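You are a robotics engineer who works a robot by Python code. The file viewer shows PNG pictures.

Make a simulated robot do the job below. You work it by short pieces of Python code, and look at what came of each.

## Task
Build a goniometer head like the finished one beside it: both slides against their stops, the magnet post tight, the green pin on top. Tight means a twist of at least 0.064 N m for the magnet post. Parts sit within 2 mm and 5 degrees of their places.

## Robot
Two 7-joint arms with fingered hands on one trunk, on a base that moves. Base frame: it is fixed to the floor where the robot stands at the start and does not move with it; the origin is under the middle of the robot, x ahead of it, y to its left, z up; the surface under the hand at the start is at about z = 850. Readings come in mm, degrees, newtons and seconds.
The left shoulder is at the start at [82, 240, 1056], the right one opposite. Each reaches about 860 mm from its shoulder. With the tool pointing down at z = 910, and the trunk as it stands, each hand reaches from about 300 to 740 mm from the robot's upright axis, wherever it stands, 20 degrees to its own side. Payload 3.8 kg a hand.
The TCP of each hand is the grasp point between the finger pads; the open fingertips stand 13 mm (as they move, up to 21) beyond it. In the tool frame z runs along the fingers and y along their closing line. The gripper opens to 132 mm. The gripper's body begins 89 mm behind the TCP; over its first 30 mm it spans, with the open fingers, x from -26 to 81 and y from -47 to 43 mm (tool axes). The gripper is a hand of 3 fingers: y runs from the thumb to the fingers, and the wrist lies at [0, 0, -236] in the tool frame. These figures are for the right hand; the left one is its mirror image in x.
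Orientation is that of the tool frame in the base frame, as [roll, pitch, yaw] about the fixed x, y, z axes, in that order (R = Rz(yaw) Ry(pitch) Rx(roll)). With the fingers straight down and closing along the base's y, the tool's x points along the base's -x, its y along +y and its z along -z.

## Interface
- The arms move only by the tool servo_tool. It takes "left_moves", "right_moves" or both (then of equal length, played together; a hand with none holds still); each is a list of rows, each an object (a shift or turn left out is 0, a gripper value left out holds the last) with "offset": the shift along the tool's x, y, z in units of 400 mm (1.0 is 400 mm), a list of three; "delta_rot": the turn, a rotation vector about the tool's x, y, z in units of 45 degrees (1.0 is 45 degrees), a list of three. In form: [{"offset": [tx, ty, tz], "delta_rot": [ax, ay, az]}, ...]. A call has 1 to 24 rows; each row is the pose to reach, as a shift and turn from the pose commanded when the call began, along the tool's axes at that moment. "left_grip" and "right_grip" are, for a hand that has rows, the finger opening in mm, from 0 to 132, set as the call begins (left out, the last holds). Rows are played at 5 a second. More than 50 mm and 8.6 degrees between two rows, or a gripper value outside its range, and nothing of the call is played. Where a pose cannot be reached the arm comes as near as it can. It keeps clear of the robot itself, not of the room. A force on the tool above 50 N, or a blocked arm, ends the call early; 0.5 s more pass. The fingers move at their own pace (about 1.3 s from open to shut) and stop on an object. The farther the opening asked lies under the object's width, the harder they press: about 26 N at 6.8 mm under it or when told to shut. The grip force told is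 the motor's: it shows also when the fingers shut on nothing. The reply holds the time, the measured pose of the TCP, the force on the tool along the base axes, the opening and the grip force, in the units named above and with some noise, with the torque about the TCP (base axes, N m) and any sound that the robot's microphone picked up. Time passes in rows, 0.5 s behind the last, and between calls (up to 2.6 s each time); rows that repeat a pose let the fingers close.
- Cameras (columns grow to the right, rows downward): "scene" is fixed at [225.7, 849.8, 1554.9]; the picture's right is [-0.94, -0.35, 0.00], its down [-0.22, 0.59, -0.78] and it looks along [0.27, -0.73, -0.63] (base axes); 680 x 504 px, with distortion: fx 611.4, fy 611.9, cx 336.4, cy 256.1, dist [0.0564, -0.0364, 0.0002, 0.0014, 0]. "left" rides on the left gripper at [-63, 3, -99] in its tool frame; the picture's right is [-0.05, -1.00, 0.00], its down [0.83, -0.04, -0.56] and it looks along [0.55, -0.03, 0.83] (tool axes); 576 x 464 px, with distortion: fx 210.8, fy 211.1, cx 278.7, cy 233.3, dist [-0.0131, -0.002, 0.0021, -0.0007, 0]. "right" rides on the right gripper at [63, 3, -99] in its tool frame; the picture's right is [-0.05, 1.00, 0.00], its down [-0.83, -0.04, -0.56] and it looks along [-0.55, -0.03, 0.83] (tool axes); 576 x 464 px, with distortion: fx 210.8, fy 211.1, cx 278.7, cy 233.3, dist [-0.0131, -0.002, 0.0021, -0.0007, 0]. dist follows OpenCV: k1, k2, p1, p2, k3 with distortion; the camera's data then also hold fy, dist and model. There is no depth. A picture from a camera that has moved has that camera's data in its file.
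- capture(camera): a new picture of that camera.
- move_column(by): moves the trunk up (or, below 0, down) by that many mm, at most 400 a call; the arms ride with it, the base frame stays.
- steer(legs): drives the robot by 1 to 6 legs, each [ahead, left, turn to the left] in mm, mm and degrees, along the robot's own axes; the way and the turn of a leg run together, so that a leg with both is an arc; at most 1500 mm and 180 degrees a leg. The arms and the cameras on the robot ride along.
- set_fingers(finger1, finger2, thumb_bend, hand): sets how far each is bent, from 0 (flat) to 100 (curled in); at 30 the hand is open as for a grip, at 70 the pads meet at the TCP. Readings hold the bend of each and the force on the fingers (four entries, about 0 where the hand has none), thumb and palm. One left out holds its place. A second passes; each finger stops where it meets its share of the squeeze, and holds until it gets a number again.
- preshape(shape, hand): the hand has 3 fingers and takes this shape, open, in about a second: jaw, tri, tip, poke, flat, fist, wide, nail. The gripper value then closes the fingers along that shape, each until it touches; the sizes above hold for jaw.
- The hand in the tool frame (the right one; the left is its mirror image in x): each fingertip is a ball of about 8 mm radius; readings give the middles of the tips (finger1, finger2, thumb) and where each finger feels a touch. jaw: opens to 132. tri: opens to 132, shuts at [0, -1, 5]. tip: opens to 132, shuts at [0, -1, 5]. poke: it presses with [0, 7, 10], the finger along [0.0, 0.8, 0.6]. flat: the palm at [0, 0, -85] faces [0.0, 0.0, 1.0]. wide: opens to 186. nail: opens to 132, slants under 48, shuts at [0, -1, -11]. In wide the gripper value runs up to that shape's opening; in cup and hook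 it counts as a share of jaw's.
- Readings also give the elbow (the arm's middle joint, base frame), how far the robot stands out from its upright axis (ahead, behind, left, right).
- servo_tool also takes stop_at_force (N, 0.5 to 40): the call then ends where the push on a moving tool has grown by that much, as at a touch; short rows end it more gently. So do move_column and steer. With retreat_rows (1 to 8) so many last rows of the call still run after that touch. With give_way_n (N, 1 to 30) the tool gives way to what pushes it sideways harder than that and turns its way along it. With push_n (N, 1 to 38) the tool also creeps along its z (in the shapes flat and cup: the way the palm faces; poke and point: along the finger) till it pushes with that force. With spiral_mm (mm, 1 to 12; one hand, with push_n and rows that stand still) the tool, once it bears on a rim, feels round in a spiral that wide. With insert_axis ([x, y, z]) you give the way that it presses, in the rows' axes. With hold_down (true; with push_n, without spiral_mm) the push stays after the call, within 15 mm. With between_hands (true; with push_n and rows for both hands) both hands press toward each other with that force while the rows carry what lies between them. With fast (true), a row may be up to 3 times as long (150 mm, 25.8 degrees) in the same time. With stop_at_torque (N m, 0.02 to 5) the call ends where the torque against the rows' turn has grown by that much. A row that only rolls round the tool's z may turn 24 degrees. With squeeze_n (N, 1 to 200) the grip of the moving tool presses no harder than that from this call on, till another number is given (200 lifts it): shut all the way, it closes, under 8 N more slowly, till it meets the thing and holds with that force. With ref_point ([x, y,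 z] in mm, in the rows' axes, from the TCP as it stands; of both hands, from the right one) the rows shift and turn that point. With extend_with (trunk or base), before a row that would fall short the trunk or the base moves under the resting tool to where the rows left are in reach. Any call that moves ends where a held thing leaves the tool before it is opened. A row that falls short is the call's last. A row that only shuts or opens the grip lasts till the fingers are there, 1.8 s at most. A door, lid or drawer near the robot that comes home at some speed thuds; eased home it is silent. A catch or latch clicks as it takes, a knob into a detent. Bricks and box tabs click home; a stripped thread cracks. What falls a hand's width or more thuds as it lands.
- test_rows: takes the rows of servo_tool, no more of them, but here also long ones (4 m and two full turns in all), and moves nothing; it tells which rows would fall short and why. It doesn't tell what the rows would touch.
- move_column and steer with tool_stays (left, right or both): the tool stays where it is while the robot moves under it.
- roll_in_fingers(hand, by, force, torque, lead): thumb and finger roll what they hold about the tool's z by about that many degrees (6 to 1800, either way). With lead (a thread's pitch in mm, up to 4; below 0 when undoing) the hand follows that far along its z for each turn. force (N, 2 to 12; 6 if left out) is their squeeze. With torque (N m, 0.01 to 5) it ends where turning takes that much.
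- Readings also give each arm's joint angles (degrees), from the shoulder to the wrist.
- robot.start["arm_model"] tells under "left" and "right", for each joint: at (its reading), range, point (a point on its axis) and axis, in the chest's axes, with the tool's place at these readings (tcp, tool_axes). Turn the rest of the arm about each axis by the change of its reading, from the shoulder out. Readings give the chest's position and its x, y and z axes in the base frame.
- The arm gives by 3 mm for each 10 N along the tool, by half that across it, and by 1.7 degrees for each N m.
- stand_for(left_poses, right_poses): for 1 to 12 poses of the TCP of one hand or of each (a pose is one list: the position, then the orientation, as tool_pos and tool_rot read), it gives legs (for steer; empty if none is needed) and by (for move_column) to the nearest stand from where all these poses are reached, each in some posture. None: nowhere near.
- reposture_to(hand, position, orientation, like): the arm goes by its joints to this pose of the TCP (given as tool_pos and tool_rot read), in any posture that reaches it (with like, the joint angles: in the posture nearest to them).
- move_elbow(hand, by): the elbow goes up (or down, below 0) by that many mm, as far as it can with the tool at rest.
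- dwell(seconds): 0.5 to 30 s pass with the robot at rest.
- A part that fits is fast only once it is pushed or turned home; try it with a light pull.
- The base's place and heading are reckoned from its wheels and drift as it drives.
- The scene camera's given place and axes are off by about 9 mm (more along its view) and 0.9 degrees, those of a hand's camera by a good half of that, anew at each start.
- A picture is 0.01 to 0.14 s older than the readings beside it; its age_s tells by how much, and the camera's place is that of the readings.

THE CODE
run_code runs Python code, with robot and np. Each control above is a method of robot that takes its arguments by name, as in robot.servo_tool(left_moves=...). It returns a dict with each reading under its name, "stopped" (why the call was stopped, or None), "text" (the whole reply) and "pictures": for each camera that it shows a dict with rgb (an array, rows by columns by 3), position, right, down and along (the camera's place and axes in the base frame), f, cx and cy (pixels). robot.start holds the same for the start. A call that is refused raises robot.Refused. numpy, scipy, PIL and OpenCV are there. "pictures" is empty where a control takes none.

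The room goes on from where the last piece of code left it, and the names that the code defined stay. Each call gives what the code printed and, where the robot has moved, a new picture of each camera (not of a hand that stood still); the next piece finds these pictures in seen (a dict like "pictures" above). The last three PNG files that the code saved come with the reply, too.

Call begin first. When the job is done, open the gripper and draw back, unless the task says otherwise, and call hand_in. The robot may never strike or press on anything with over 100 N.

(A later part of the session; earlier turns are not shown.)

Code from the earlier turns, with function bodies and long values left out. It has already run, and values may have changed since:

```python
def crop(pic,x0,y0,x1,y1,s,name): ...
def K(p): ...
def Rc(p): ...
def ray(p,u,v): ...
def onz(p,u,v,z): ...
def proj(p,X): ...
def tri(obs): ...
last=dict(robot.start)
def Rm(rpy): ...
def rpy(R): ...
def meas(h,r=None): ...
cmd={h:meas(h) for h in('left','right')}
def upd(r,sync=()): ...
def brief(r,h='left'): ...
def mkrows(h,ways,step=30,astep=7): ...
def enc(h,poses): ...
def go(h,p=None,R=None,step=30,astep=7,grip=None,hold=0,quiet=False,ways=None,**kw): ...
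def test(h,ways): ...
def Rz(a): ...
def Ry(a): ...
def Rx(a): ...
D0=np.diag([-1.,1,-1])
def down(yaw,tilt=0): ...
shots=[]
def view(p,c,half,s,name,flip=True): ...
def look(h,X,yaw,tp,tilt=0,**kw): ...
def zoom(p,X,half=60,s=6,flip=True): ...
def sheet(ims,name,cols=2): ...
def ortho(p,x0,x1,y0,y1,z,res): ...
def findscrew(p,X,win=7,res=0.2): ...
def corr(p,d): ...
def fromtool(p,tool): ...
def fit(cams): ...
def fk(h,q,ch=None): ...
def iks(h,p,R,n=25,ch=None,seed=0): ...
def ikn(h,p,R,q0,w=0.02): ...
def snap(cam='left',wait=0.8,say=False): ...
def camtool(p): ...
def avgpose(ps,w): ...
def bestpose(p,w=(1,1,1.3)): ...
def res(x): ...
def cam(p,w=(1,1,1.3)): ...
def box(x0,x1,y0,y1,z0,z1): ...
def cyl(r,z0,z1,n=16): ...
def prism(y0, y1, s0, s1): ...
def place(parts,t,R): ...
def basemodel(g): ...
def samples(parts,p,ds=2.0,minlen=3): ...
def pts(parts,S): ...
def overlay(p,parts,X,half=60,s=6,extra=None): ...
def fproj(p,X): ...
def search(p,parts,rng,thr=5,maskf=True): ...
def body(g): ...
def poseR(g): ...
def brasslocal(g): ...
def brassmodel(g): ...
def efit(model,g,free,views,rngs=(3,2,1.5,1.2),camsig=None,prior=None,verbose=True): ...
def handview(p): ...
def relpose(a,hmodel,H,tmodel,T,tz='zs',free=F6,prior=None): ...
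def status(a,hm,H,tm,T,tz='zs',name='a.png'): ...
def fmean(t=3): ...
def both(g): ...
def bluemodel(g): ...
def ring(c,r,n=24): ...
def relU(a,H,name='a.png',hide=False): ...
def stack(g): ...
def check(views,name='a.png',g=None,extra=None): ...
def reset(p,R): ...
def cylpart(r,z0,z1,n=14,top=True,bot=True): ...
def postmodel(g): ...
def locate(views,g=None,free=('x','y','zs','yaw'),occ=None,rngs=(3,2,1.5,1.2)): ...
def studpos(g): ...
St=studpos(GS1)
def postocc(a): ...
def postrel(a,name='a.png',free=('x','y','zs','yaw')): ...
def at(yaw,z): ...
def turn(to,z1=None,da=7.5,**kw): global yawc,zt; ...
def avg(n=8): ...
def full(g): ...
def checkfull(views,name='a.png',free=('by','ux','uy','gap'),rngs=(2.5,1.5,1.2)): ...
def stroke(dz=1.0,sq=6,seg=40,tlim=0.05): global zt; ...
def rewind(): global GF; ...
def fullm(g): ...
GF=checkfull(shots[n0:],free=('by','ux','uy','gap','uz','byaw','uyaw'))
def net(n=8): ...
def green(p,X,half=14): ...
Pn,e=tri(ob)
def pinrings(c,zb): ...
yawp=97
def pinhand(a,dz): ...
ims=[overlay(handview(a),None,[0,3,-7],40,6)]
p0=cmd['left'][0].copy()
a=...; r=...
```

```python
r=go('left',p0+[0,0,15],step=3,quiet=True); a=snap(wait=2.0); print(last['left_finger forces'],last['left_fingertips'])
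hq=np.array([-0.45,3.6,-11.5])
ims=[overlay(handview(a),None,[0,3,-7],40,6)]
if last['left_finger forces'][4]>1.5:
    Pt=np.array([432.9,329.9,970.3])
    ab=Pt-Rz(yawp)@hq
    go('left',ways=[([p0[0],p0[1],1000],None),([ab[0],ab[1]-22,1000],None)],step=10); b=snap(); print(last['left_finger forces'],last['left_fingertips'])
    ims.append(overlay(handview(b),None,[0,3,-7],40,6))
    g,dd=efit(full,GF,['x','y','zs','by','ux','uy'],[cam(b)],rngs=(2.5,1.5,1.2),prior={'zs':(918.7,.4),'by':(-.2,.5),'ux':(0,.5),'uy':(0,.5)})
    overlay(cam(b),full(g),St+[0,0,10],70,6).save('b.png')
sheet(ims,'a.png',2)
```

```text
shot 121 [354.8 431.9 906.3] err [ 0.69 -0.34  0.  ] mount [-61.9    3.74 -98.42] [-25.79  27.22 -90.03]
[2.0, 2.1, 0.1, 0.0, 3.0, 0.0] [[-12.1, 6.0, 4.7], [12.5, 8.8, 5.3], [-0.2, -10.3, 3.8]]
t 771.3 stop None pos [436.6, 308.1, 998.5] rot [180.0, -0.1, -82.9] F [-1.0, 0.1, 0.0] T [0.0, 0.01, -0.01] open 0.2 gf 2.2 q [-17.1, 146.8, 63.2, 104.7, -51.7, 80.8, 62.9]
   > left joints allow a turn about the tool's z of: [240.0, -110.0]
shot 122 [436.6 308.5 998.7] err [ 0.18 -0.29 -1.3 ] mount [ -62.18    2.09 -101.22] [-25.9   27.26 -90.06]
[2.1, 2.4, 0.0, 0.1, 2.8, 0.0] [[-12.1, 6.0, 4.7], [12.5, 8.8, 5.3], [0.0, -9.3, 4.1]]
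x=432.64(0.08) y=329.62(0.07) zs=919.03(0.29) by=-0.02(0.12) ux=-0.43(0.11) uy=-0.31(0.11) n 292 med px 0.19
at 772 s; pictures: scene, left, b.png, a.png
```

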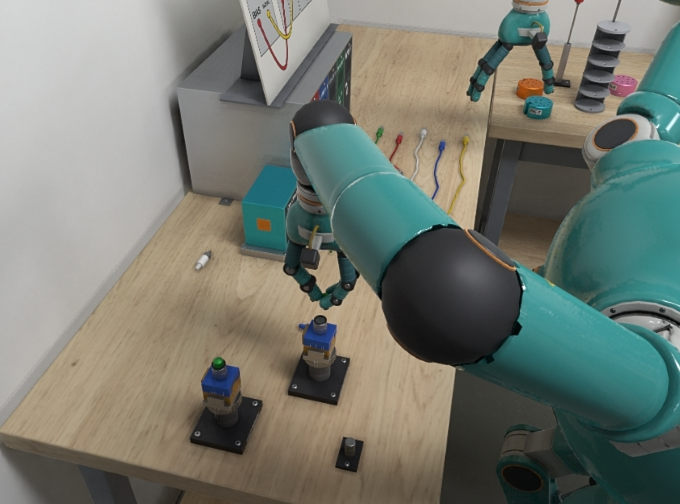

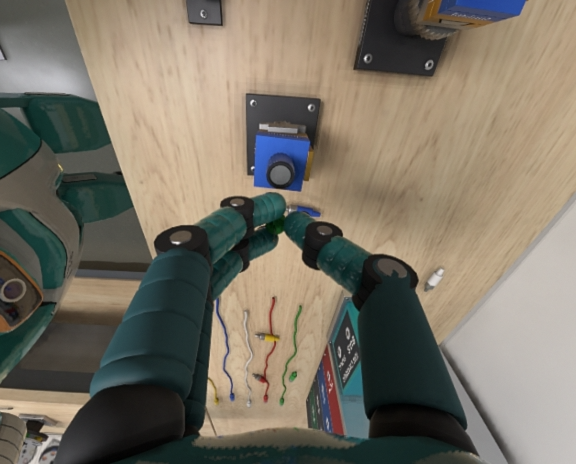

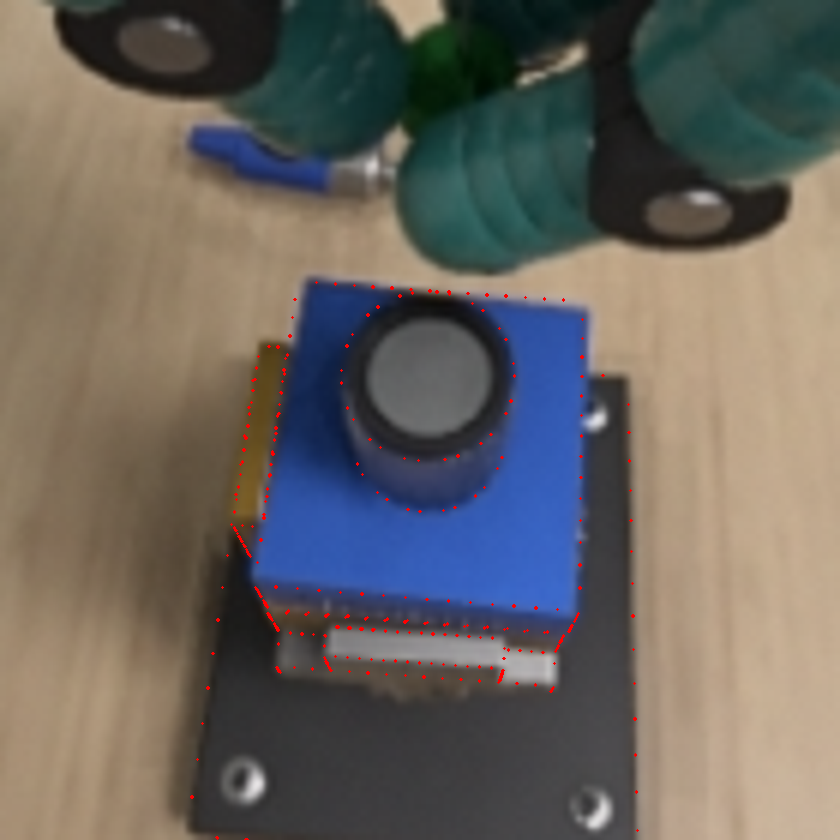

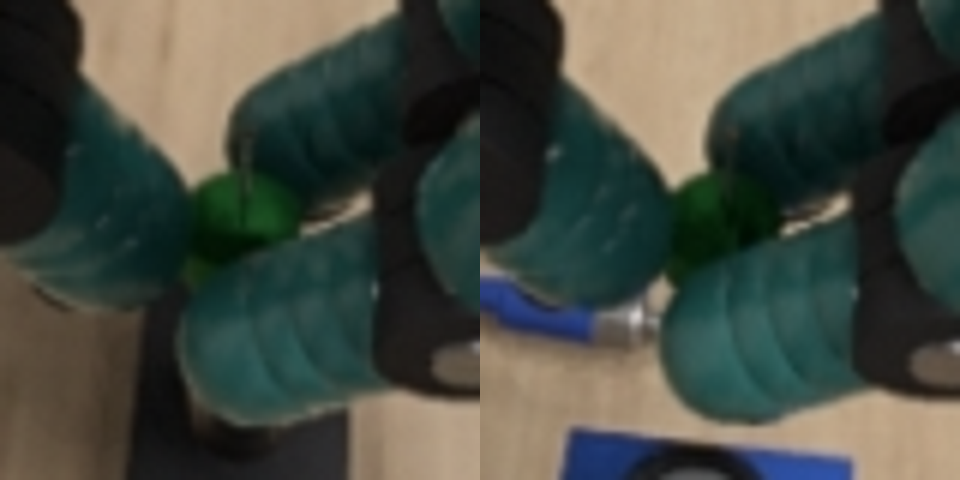

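```python
Pt=np.array([432.6,329.6,970.3]); ab=Pt-Rz(yawp)@hq
go('left',ways=[(ab+[0,0,14],None),(ab+[0,0,6],None)],step=6,stop_at_force=2.5); a=snap(wait=0.6); print(last['left_finger forces'])
def pinrel(a):
    tp,tR=bestpose(a); c=tp+tR@D0.T@hq
    g,dd=efit(lambda g:full(g)+[(cyl(6.2,0,10)+c,[])],GF,['x','y','zs'],[cam(a)],rngs=(2.5,1.5,1.2),prior={'zs':(918.8,.4)})
    o=np.array([g['x'],g['y'],g['zs']])+Rz(g['yaw'])@np.array([g['ux'],g['uy'],g['uz']+14.7+g['gap']+20.63]); print('pin base rel. post rim',c-o)
    sheet([overlay(cam(a),full(g),St+[0,0,15],55,8,extra=ring(c,5.9)),overlay(cam(a),None,St+[0,0,15],55,8)],'a.png'); return c-o
rel=pinrel(a)
```

```text
t 773.8 stop None pos [435.9, 330.9, 989.4] rot [-179.9, -0.1, -82.9] F [-0.4, 0.2, 1.6] T [-0.01, 0.03, -0.01] open 0.2 gf 2.8 q [-17.2, 143.6, 61.2, 106.9, -53.5, 80.0, 61.4]
   > left joints allow a turn about the tool's z of: [240.0, -110.0]
shot 123 [435.9 330.8 989.4] err [-0.22  0.31  1.6 ] mount [-61.85   3.34 -97.42] [-25.74  27.31 -90.02]
[2.1, 2.9, 0.0, 0.0, 2.8, 0.0]
x=432.40(0.07) y=330.35(0.10) zs=919.90(0.30) n 212 med px 0.2
pin base rel. post rim [ 0.21 -0.67  5.14]
at 774 s; pictures: scene, left, a.png
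```

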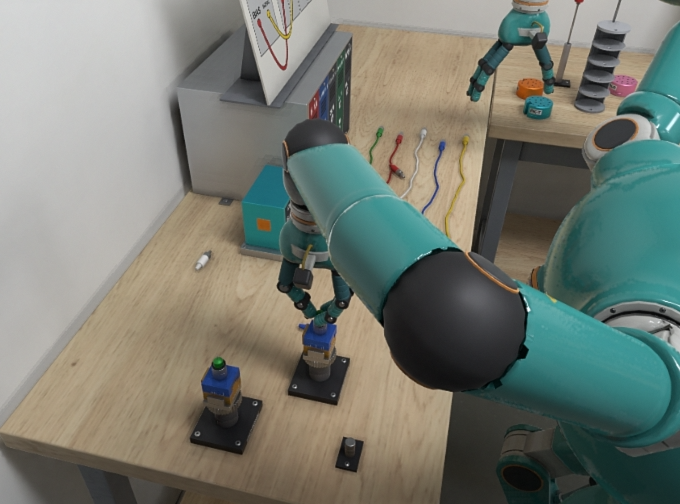

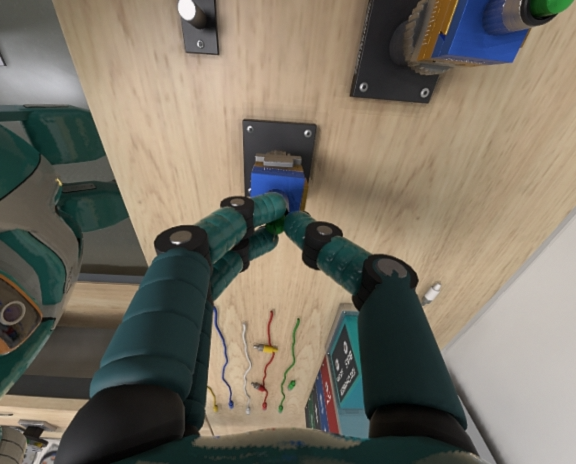

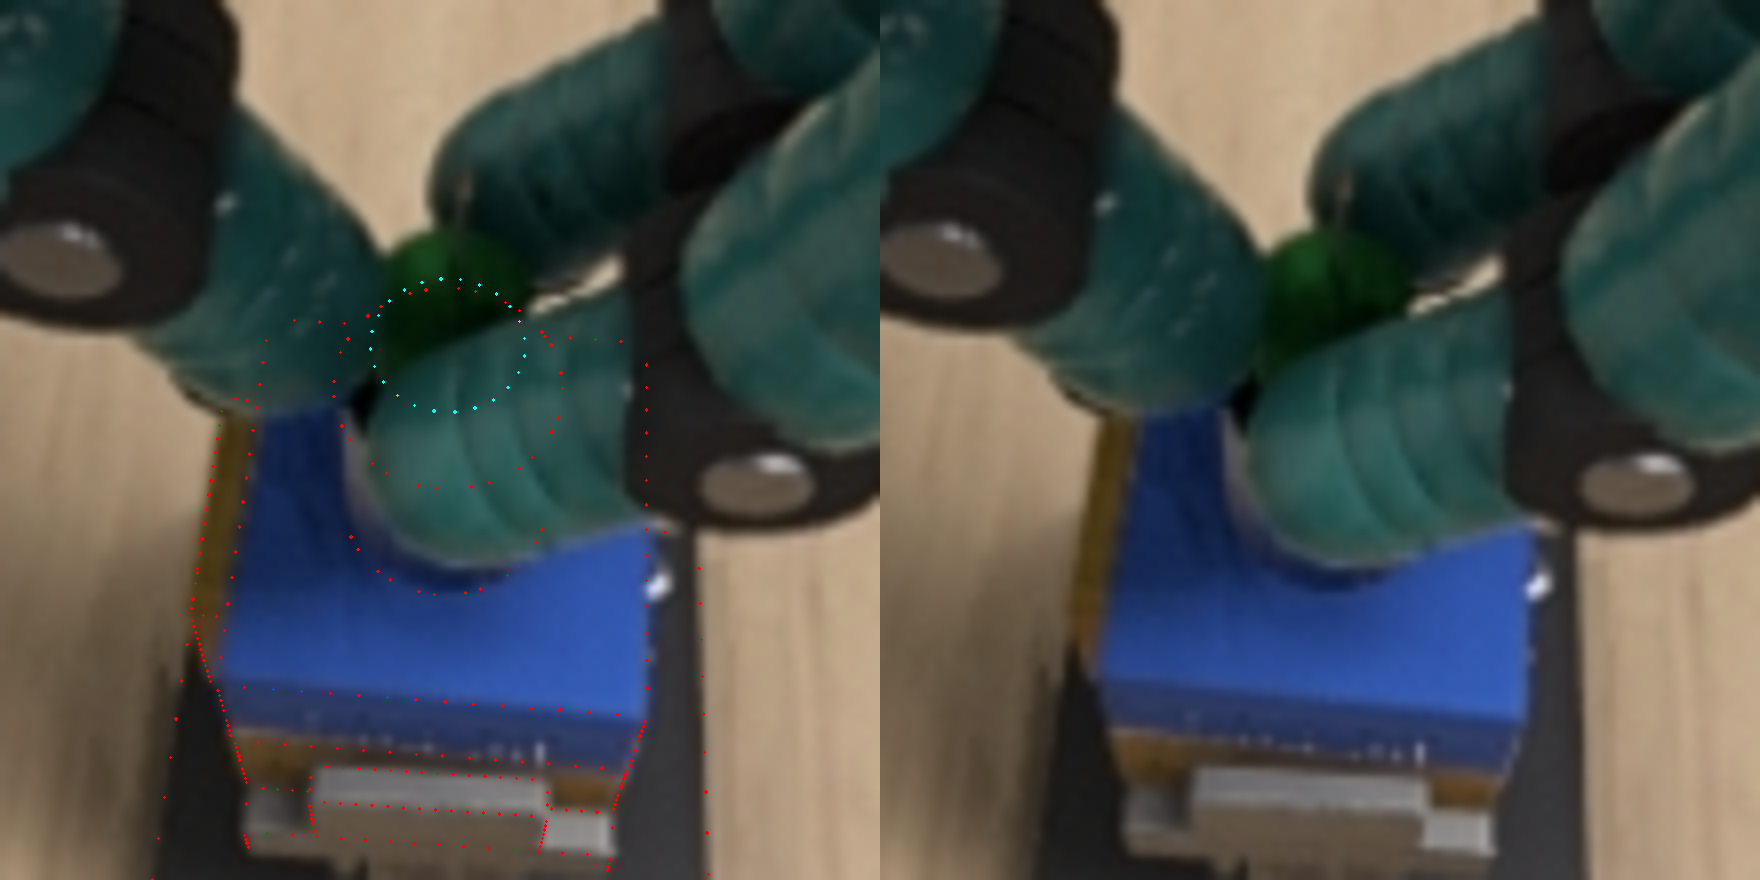

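```python
p0=cmd['left'][0]+[-0.2,0.45,0]
for dz in (2,3.5,4.5,5.5,6.3,7.0,7.7):
    r=go('left',p0-[0,0,dz],step=1,quiet=True,stop_at_force=3.5); print(dz,end=' '); m=avg(2).mean(0); print('   ',last['left_finger forces'],[l for l in r['text'].split('\n') if 'sound' in l or 'click' in l])
    if r['stopped'] or m[2]>1.4: break
a=snap(wait=0); rel=pinrel(a)
```

```text
2 avgF [ 0.2  -0.85  2.5 ] avgT [0.005, 0.025, -0.025] +- 0.018
    [3.2, 4.3, 0.0, 0.1, 3.0, 0.0] []
shot 124 [435.4 331.1 989.1] err [-0.52  0.16  3.3 ] mount [-61.85   3.34 -97.42] [-25.76  27.32 -90.02]
x=432.46(0.07) y=330.58(0.10) zs=919.75(0.30) n 210 med px 0.26
pin base rel. post rim [-0.24 -0.55  4.33]
at 776 s; pictures: scene, a.png
```

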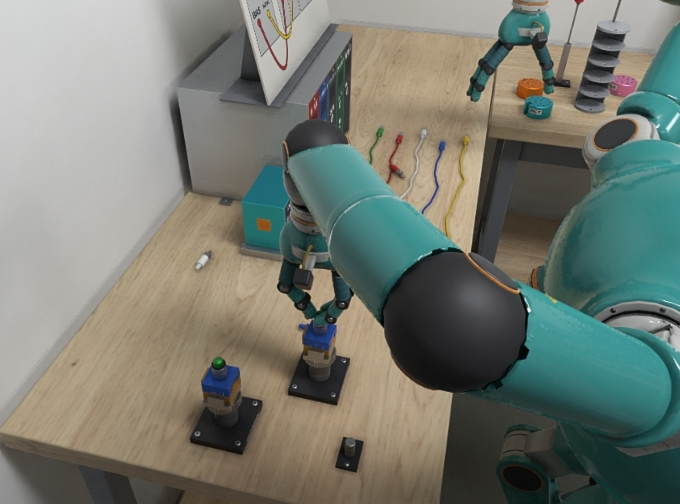

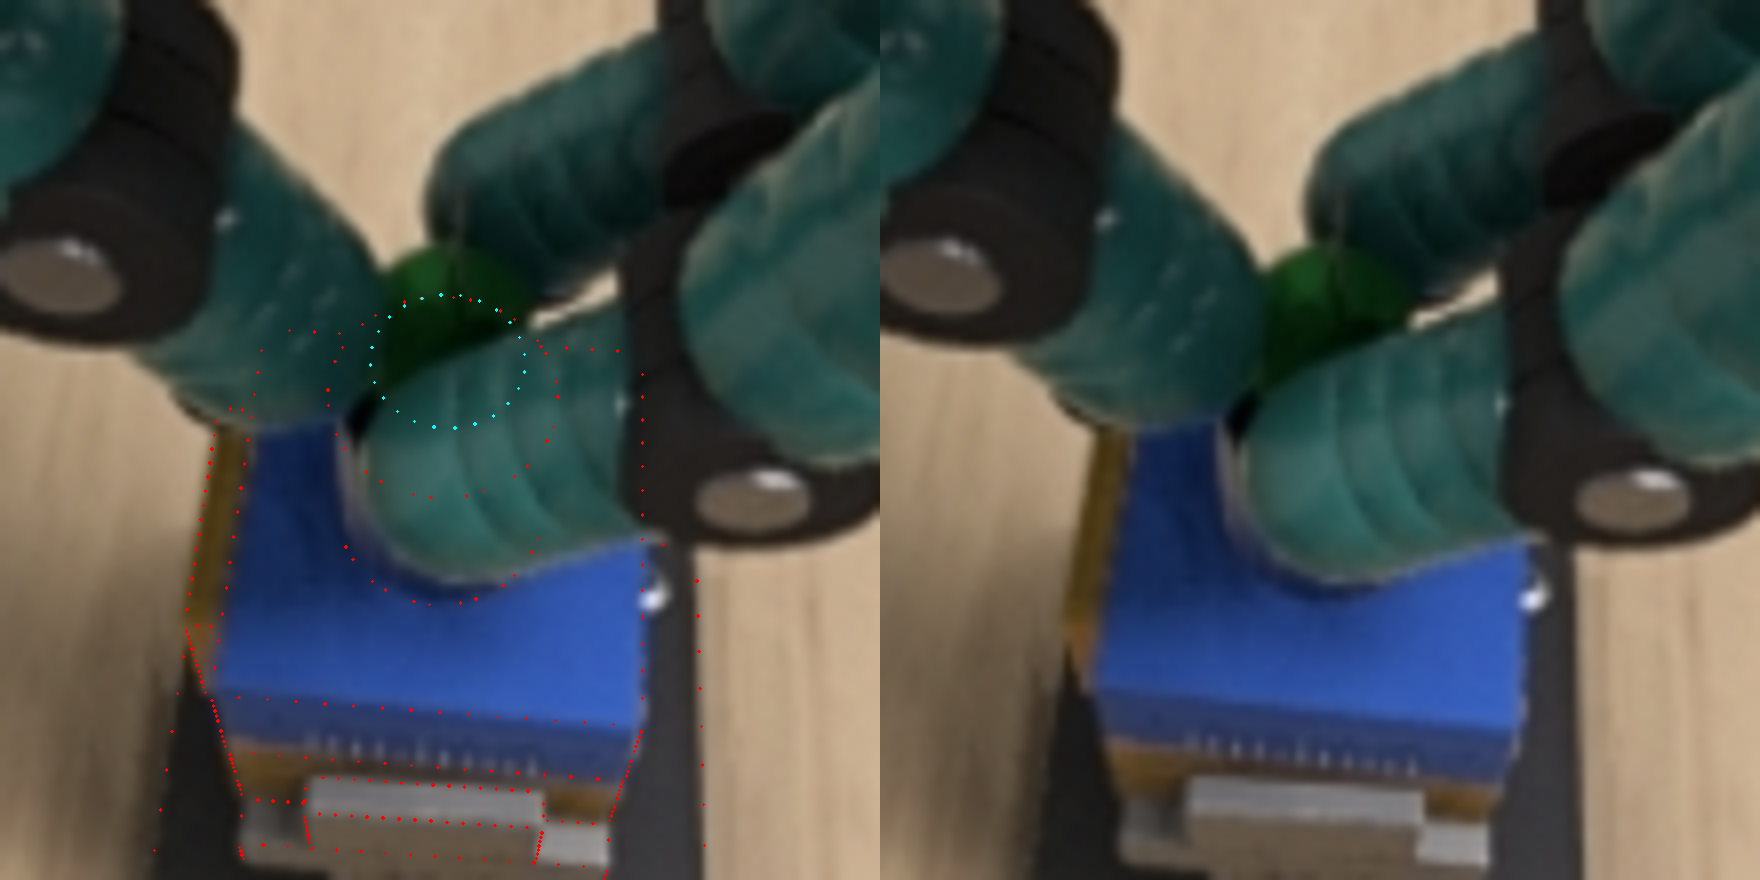

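```python
ex=np.vstack([ring([Pn[0],Pn[1],z],6.3,16) for z in(880,873)])
i1=overlay(cam(shots[123]),None,[Pn[0],Pn[1],868],30,12,extra=ex)
tips=np.array([[-12.1,6.0,4.7],[12.5,8.8,5.3],[0,-9.6,4.1]])@D0.T
v=handview(shots[122]); ex=[]
for c in tips:
    d=c-v['position']; d/=np.linalg.norm(d); e1=np.cross(d,[0,1,0]); e1/=np.linalg.norm(e1); e2=np.cross(d,e1)
    ex+=[c+8*(np.cos(t)*e1+np.sin(t)*e2) for t in np.arange(24)*np.pi/12]
i2=overlay(v,None,[0,3,-7],40,9,extra=np.array(ex))
sheet([i1,i2],'a.png')
sheet([overlay(handview(shots[k]),None,[0,3,-12],45,8) for k in(115,121)],'b.png')
```

```text
at 776 s; pictures: a.png, b.png
```

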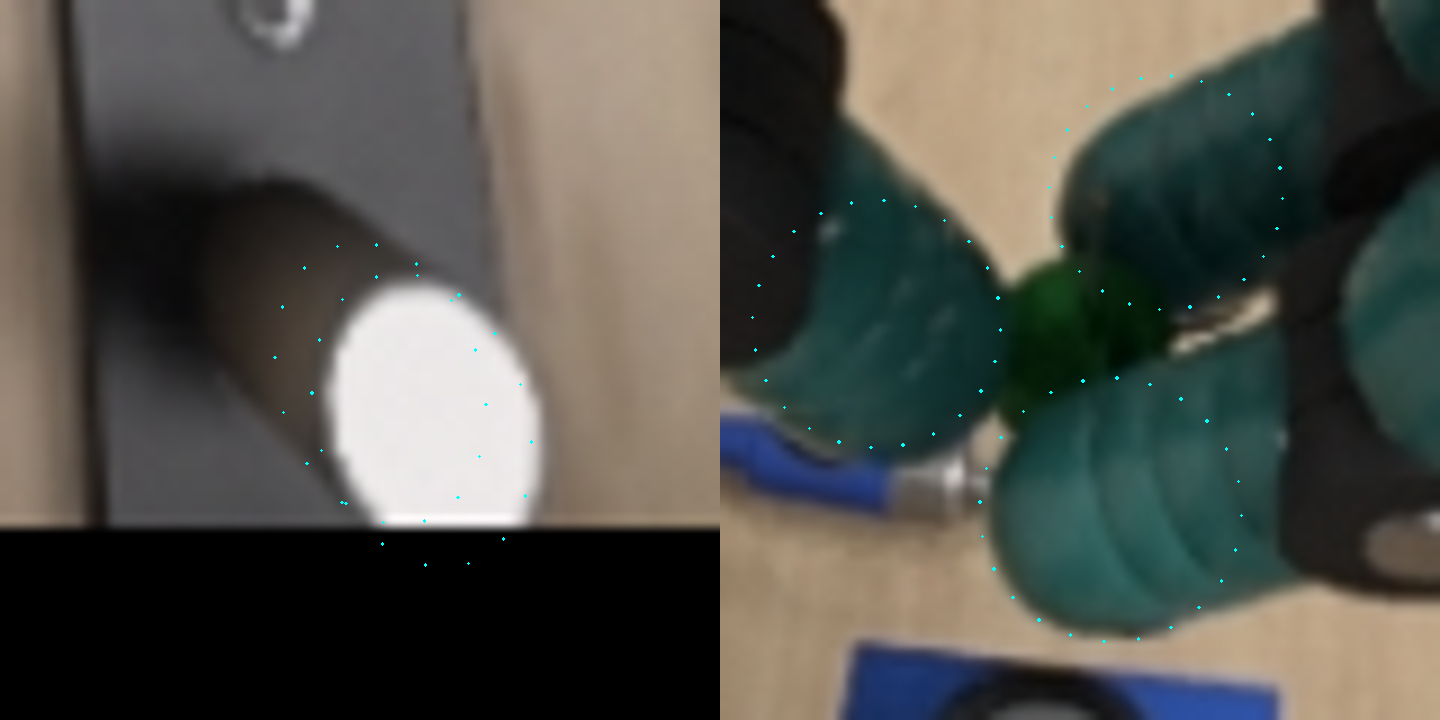

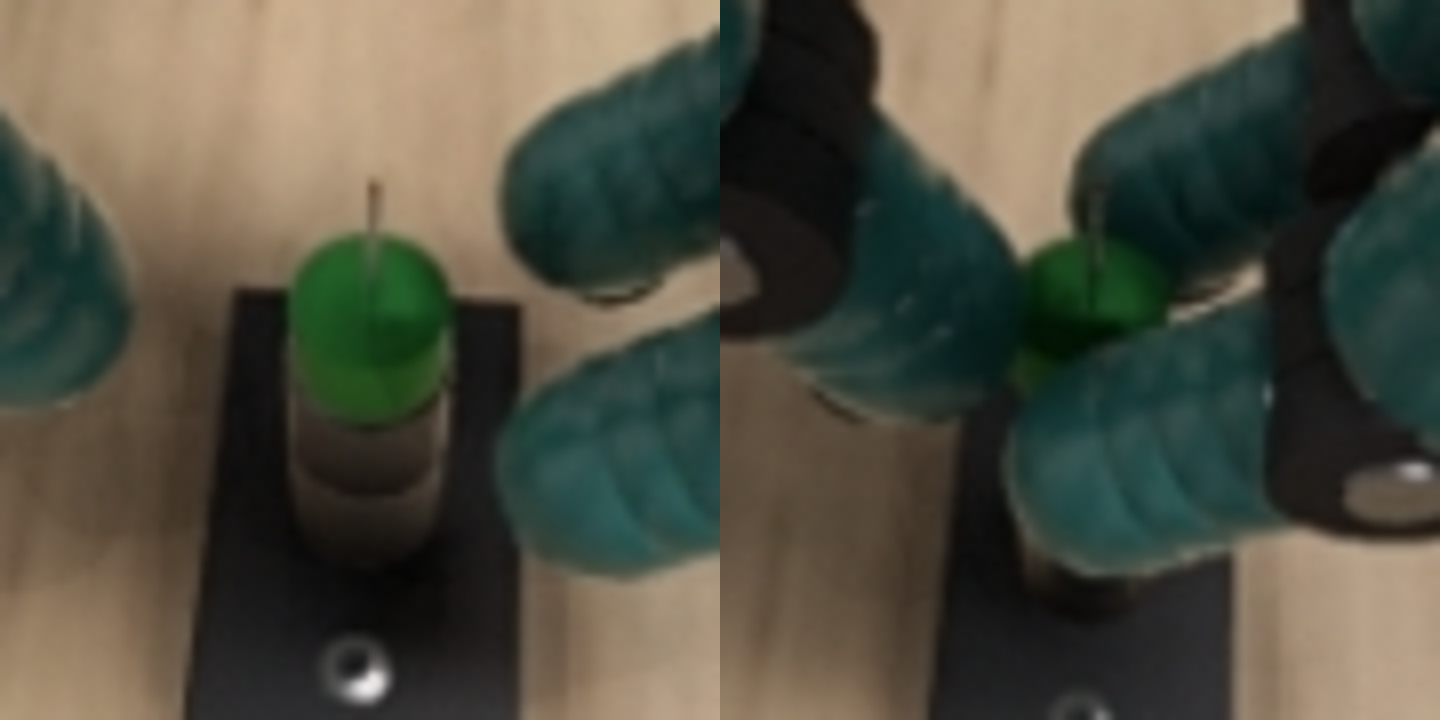

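```python
go('left',cmd['left'][0]+[0.1,0.3,1.3],step=1,quiet=True); avg(2); print(last['left_finger forces'],last['left_bend'])
a=snap(wait=0)
r=upd(robot.set_fingers(finger1=69.6,hand='left')); print(r['text'])
b=snap(wait=0.5); print(last['left_fingertips'],last['left_finger forces'],last['left_bend'],last['left_wrist_force'])
sheet([overlay(handview(x),None,[0,3,-7],40,9) for x in(a,b)],'a.png')
```

```text
avgF [0.   0.1  0.55] avgT [-0.02, 0.0, 0.01] +- 0.014
[2.4, 3.0, 0.0, 0.0, 2.9, 0.0] [71.0, 69.0, 70.0]
shot 125 [436.3 330.9 987.5] err [ 0.28 -0.34  0.4 ] mount [-62.15   4.21 -99.12] [-25.74  27.31 -90.01]
time: 778.8
left_tool_pos: [436.3, 330.9, 987.5]
left_tool_rot: [180.0, -0.2, -82.9]
left_wrist_force: [0.3, 0.4, -0.3]
left_mean force: [0.23, 0.02, 0.57]
left_torque: [0.03, -0.01, 0.03]
left_opening: 5.4
left_finger_force: 3.4
left_shape: fingers
left_bend: [70.0, 69.0, 70.0]
left_finger forces: [2.0, 3.2, 0.1, 0.1, 1.8, 0.0]
left_fingertips: [[-12.5, 8.5, 4.7], [12.2, 9.7, 5.6], [0.0, -9.3, 4.1]]
left_touch: [[-5.1, 6.8, 6.8], [5.6, 8.6, 6.2], [-0.2, -1.2, 5.2]]
left_joint angles: [-17.1, 143.5, 61.1, 107.0, -53.5, 79.9, 61.4]
left_elbow: [242.9, 558.4, 1255.4]
right_tool_pos: [291.0, -288.3, 1059.0]
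right_tool_rot: [180.0, -0.1, 120.0]
right_wrist_force: [-0.2, 0.9, -0.1]
right_mean force: [0.19, -0.23, -0.1]
right_torque: [0.05, 0.03, 0.04]
right_opening: 132.0
right_finger_force: 0.1
right_shape: jaw
right_bend: [30.0, 30.0, 30.0]
right_finger forces: [0.0, 0.0, 0.0, 0.0, 0.0, 0.0]
right_fingertips: [[11.9, 73.9, 4.8], [-11.8, 73.6, 4.9], [0.3, -74.9, 3.7]]
right_joint angles: [84.4, 140.1, -38.9, 119.6, 131.4, -96.5, -12.9]
right_elbow: [2.1, -351.6, 1239.0]
trunk travel left (down, up): [-366.0, 115.0]
robot x, y, heading: [1.4, 141.2, -0.1]
stands out: [492.0, 280.0, 494.0, 570.0]
chest position: [43.3, 140.6, 1066.6]
chest axes: [[0.8868, 0.0005, -0.4621], [-0.0006, 1.0, 0.0], [0.4621, 0.0003, 0.8868]]
shot 126 [436.3 330.9 987.5] err [ 0.28 -0.34  0.4 ] mount [-62.05   4.22 -99.12] [-25.73  27.32 -90.01]
[[-12.5, 8.5, 4.7], [12.0, 9.2, 6.3], [0.0, -9.3, 4.1]] [2.0, 3.1, 0.1, 0.0, 1.8, 0.0] [70.0, 69.0, 70.0] [0.0, -0.1, 0.4]
at 779 s; pictures: scene, left, a.png
```

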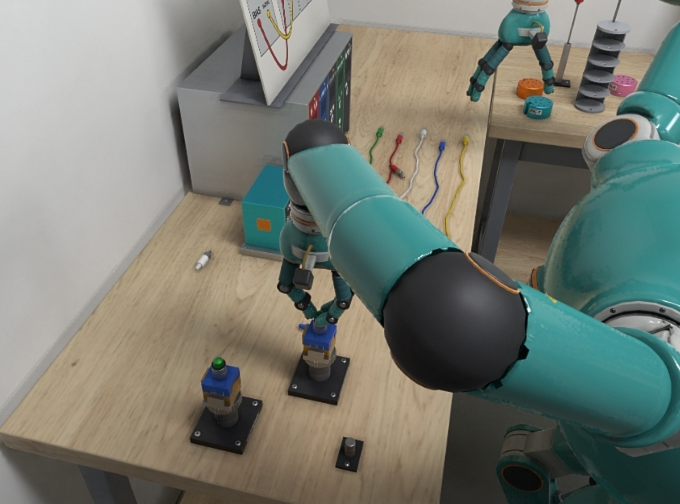

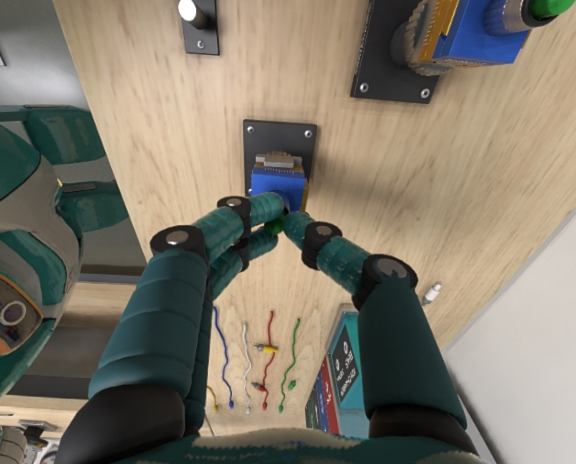

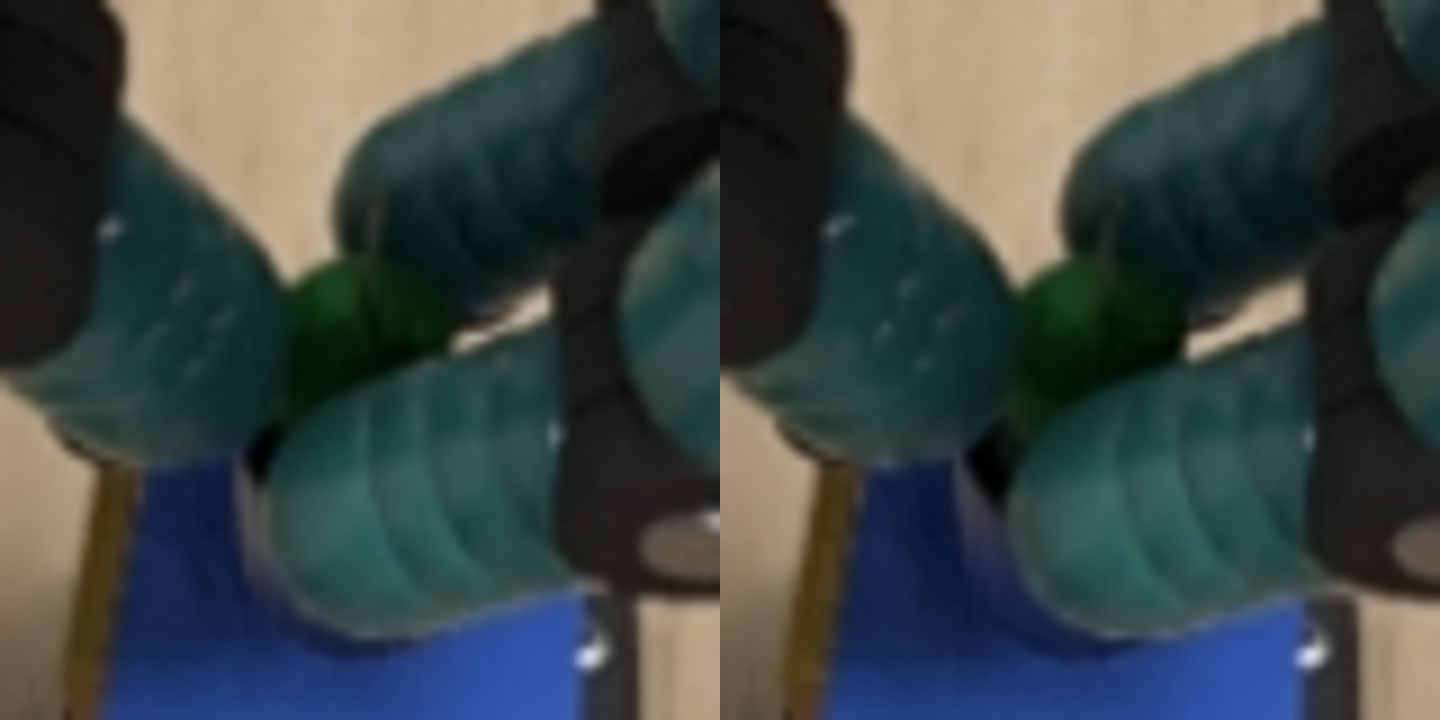

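```python
def fing(tag=''):
    m=[]
    for i in range(2):
        r=upd(robot.dwell(seconds=0.5)); m.append(r['left_wrist_force'])
    print(tag,'z',round(cmd['left'][0][2],1),'F',np.mean(m,0),'ff',r['left_finger forces'],'tips',r['left_fingertips'],'touch',r.get('left_touch'),r['left_bend'],r['left_shape'])
pz=cmd['left'][0].copy()
for dz in(2,0,-1.5):
    go('left',pz+[0,0,dz],step=1,quiet=True,stop_at_force=4); fing()
a=snap(wait=0)
go('left',pz,step=1,quiet=True)
sheet([overlay(handview(x),None,[0,3,-7],40,9) for x in(b,a)],'a.png')
```

```text
z 989.1 F [-0.2  -0.3   0.35] ff [1.9, 2.8, 0.1, 0.0, 1.7, 0.0] tips [[-12.5, 8.5, 4.7], [12.0, 10.3, 6.7], [0.0, -9.3, 4.1]] touch [[-5.2, 5.7, 4.8], [5.9, 7.7, 4.6], [-0.1, -1.2, 4.5]] [70.0, 69.0, 70.0] fingers
 z 987.1 F [-0.35  0.1  -0.1 ] ff [1.9, 2.8, 0.0, 0.1, 1.7, 0.1] tips [[-12.5, 8.5, 4.7], [12.0, 10.3, 6.7], [0.0, -9.3, 4.1]] touch [[-5.2, 6.0, 5.1], [4.9, 8.6, 4.5], [-0.4, -0.9, 4.9]] [70.0, 69.0, 70.0] fingers
ERR 1.7 0.2
t 783.9 stop stopped in row 2 (left hand): the force on the tool changed by as much as was asked; the commanded pose now lies on the row's line, as far along as the tool got pos [435.4, 332.3, 986.7] rot [180.0, -0.2, -82.9] F [0.2, 0.2, 0.8] T [-0.02, -0.02, -0.01] open 5.2 gf 3.8 q [-17.0, 143.5, 61.0, 107.0, -53.4, 79.9, 61.4]
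   > left joints allow a turn about the tool's z of: [240.0, -110.0]
   > stopped in row 2 (left hand): the force on the tool changed by as much as was asked; the commanded pose now lies on the row's line, as far along as the tool got
 z 986.7 F [0.4 0.  0.8] ff [2.7, 2.5, 0.0, 0.0, 1.6, 0.1] tips [[-12.0, 8.4, 5.6], [12.3, 10.1, 5.6], [0.0, -9.3, 4.1]] touch [[-6.9, 6.0, 7.9], [5.8, 7.8, 5.1], [-0.5, -1.9, 3.6]] [70.0, 69.0, 70.0] fingers
shot 127 [435.4 332.3 986.7] err [0. 0. 0.] mount [ -60.61    2.61 -100.41] [-25.92  27.43 -89.99]
at 785 s; pictures: scene, a.png
```

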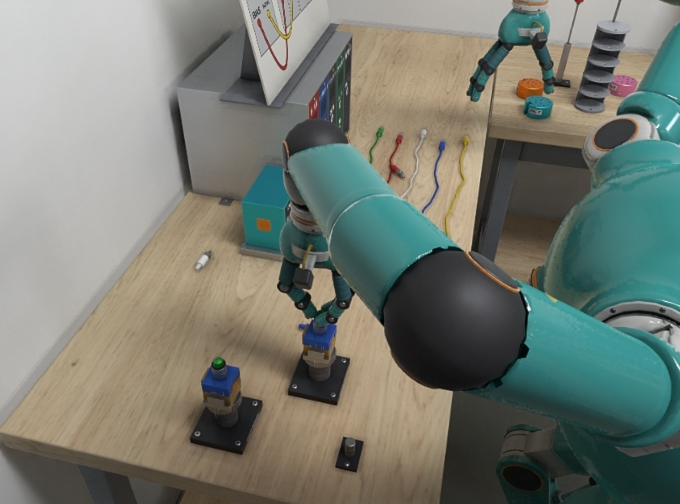

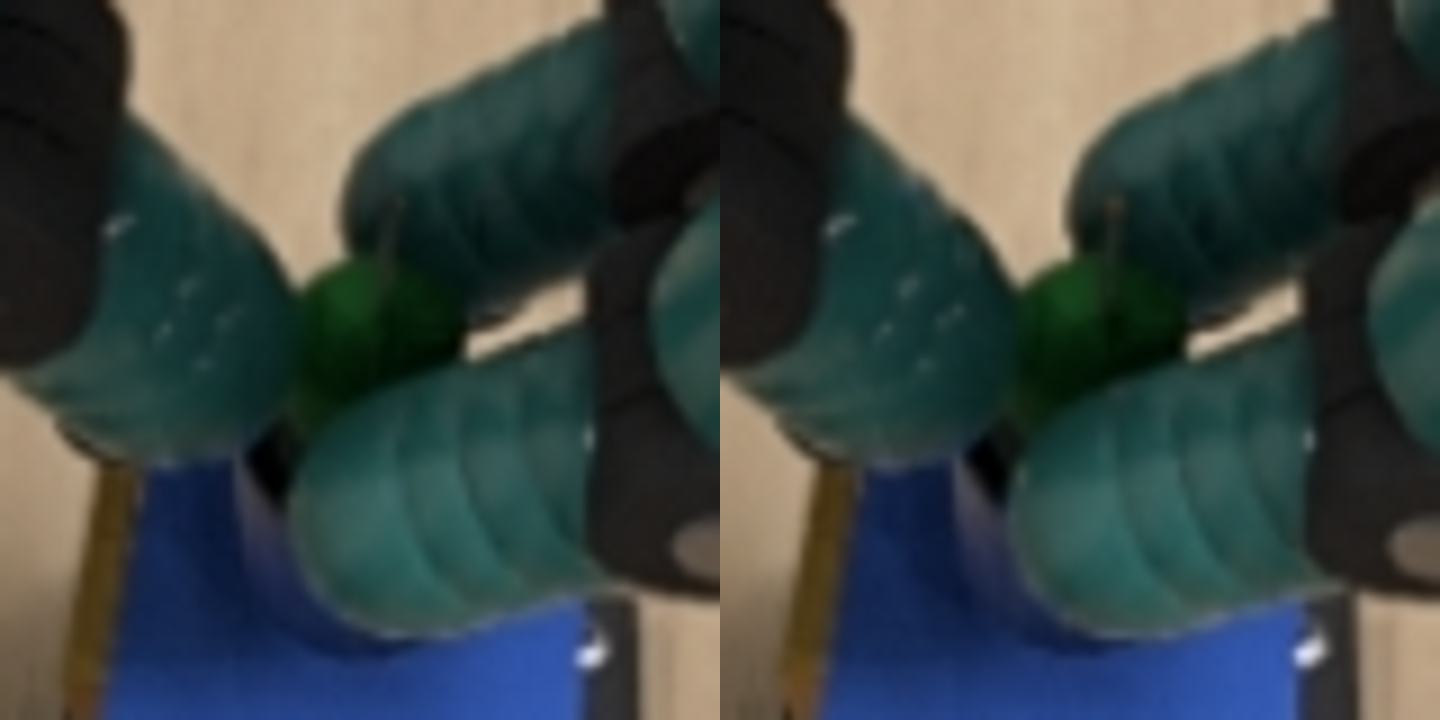

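```python
cmd['left']=(pz+np.array([0.6,-1.1,-0.7]),down(97))
go('left',pz+[0,0,0.5],quiet=True)
def pinpts(q):
    R=Ry(q[4])@Rx(q[3]); c=np.array(q[:3]); P=[ring([0,0,z],r,20) for z,r in((0,5.9),(7.8,5.9),(9.3,4.3),(10.2,2.3))]
    return (np.vstack(P+[[[0,0,10.6],[0,0,21.3]]])-[0,0,6])@R.T+c+[0,0,6]
def pinfit(a,q0,tip=None):
    v=handview(a); im=a['rgb'].astype(float); f=(im[...,1]-im[...,2])/(im[...,1]+im[...,2]+6); f2=(im[...,1]-im[...,0])/(im[...,1]+im[...,0]+6)
    m=np.clip((np.minimum(f,f2)-0.12)/0.2,0,1); c=proj(v,np.array(q0[:3])+[0,0,6])[0].round().astype(int)
    sub=m[c[1]-18:c[1]+19,c[0]-18:c[0]+19]; w=sub.sum(); vv,uu=np.mgrid[-18:19,-18:19]
    print('green area',round(w,1),'centroid',round((sub*uu).sum()/w+c[0],2),round((sub*vv).sum()/w+c[1],2))
def showpin(a,q,s=12,gain=1.6):
    b=dict(handview(a)); b['rgb']=np.clip(255*(a['rgb']/255.)**(1/gain),0,255).astype('u1'); P=pinpts(q)
    return overlay(b,None,[0,4,-5],28,s,extra=np.vstack([P[:40:2],P[-2:]]))
a=snap(); fing()
q=[-0.45,4.0,-11.5,-3,0]
sheet([showpin(shots[115],[-0.45,3.6,-11.5,0,0]),showpin(a,q)],'b.png'); hq=pinpts(q)[:20].mean(0); print(hq); rel=pinrel(a)
```

```text
shot 128 [436.8 331.2 988.6] err [ 0.78 -0.04  1.  ] mount [-61.93   4.84 -98.12] [-25.84  27.29 -90.07]
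 z 987.6 F [-0.45 -0.2   0.3 ] ff [2.1, 2.5, 0.1, 0.0, 1.7, 0.0] tips [[-12.0, 8.4, 5.6], [12.3, 10.1, 5.6], [0.0, -9.3, 4.1]] touch [[-4.2, 6.0, 4.2], [5.7, 7.1, 5.1], [-0.2, -0.9, 3.7]] [70.0, 69.0, 70.0] fingers
[ -0.45   3.69 -11.49]
x=432.88(0.07) y=330.52(0.09) zs=919.60(0.29) n 205 med px 0.25
pin base rel. post rim [-0.34 -0.37  5.11]
at 788 s; pictures: scene, b.png, a.png
```

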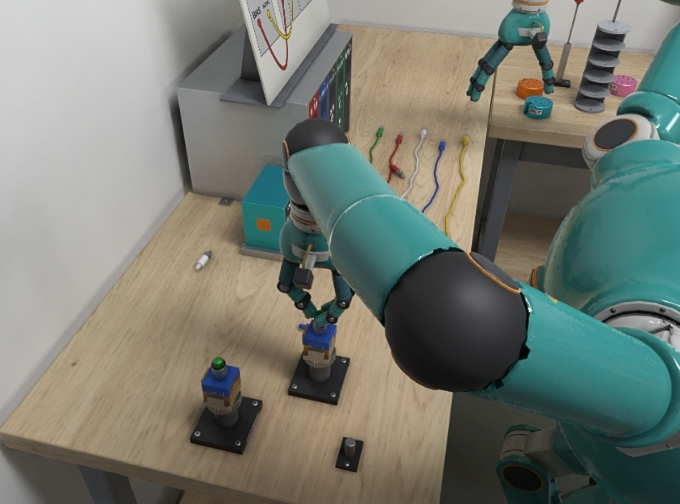

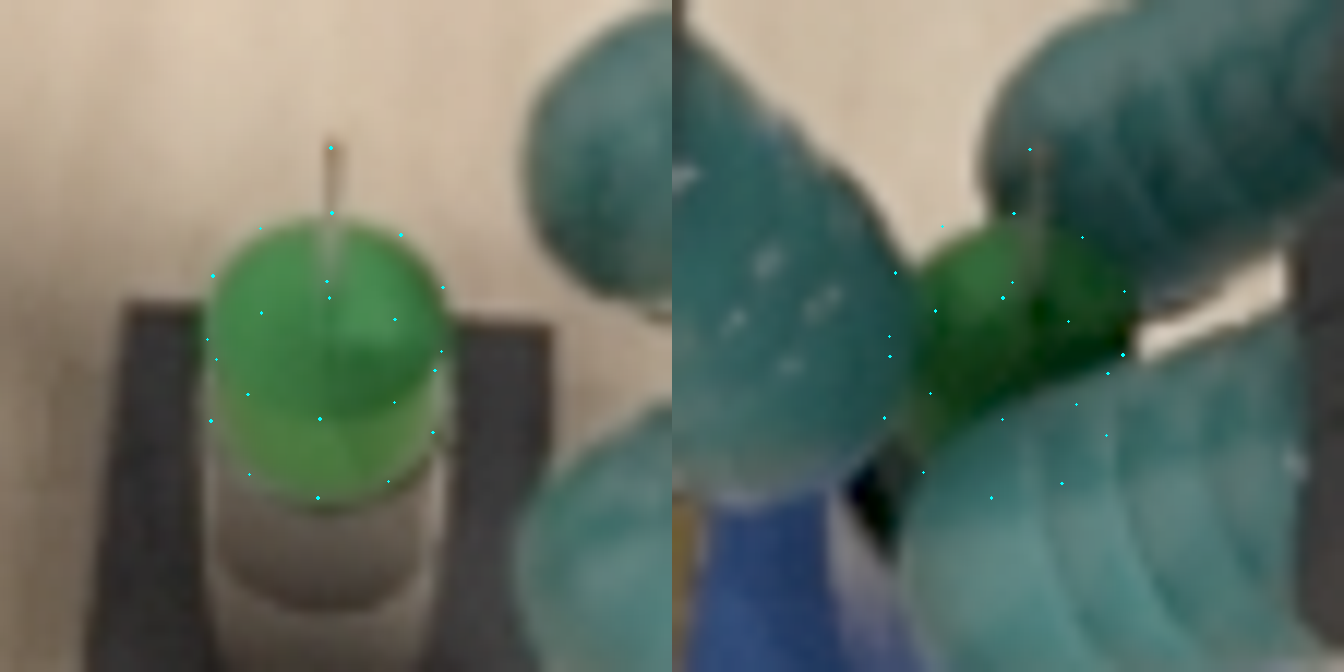

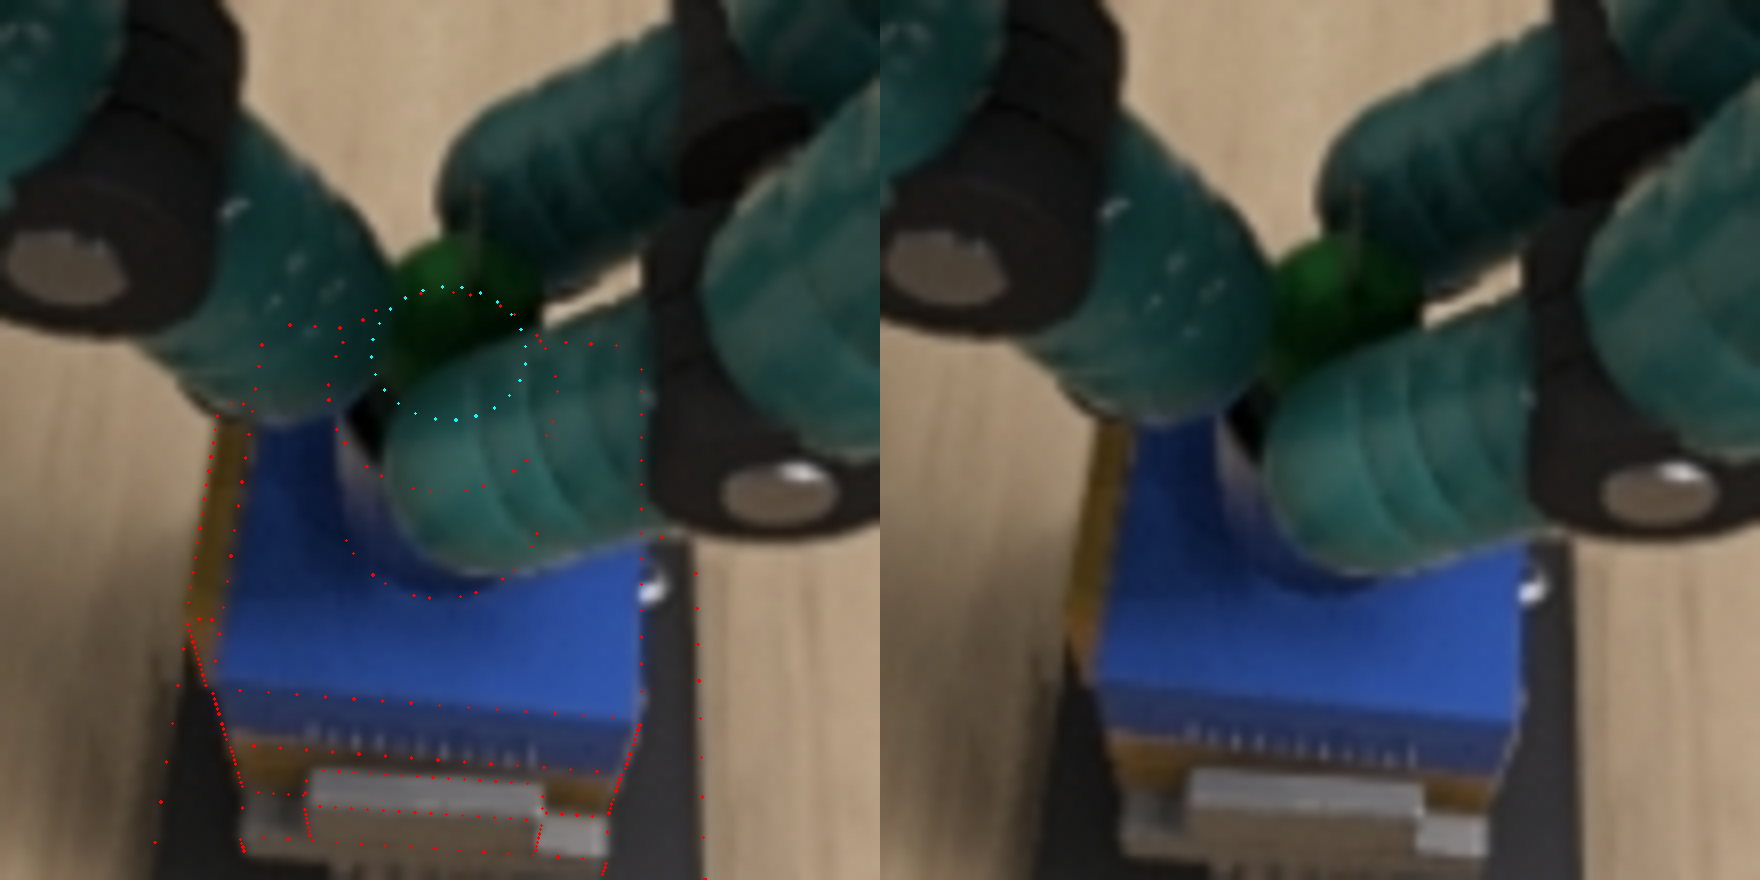

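```python
go('left',cmd['left'][0]+[1.6,0.4,0],quiet=True)
upd(robot.set_fingers(finger1=68.4,hand='left')); fing(); a=snap(wait=0)
q=[-0.3,5.5,-11.5,-2,0]
sheet([showpin(shots[128],[-0.45,4.8,-11.5,-2,0]),showpin(a,q)],'b.png'); hq=pinpts(q)[:20].mean(0); rel=pinrel(a)
```

```text
z 987.6 F [-0.3   0.   -0.45] ff [1.7, 2.5, 0.1, 0.0, 0.9, 0.0] tips [[-11.8, 9.2, 5.1], [12.3, 10.8, 6.0], [-0.6, -8.1, 3.8]] touch [[-4.1, 7.0, 4.6], [5.9, 7.6, 5.4], [-0.5, 0.2, 3.9]] [69.0, 68.0, 70.0] fingers
shot 129 [435.7 330.9 988.7] err [-1.92 -0.74  1.1 ] mount [-61.34   1.69 -98.51] [-25.85  27.29 -90.03]
x=432.33(0.06) y=329.90(0.09) zs=919.68(0.28) n 208 med px 0.18
pin base rel. post rim [-0.47  0.1   5.21]
at 790 s; pictures: scene, b.png, a.png
```

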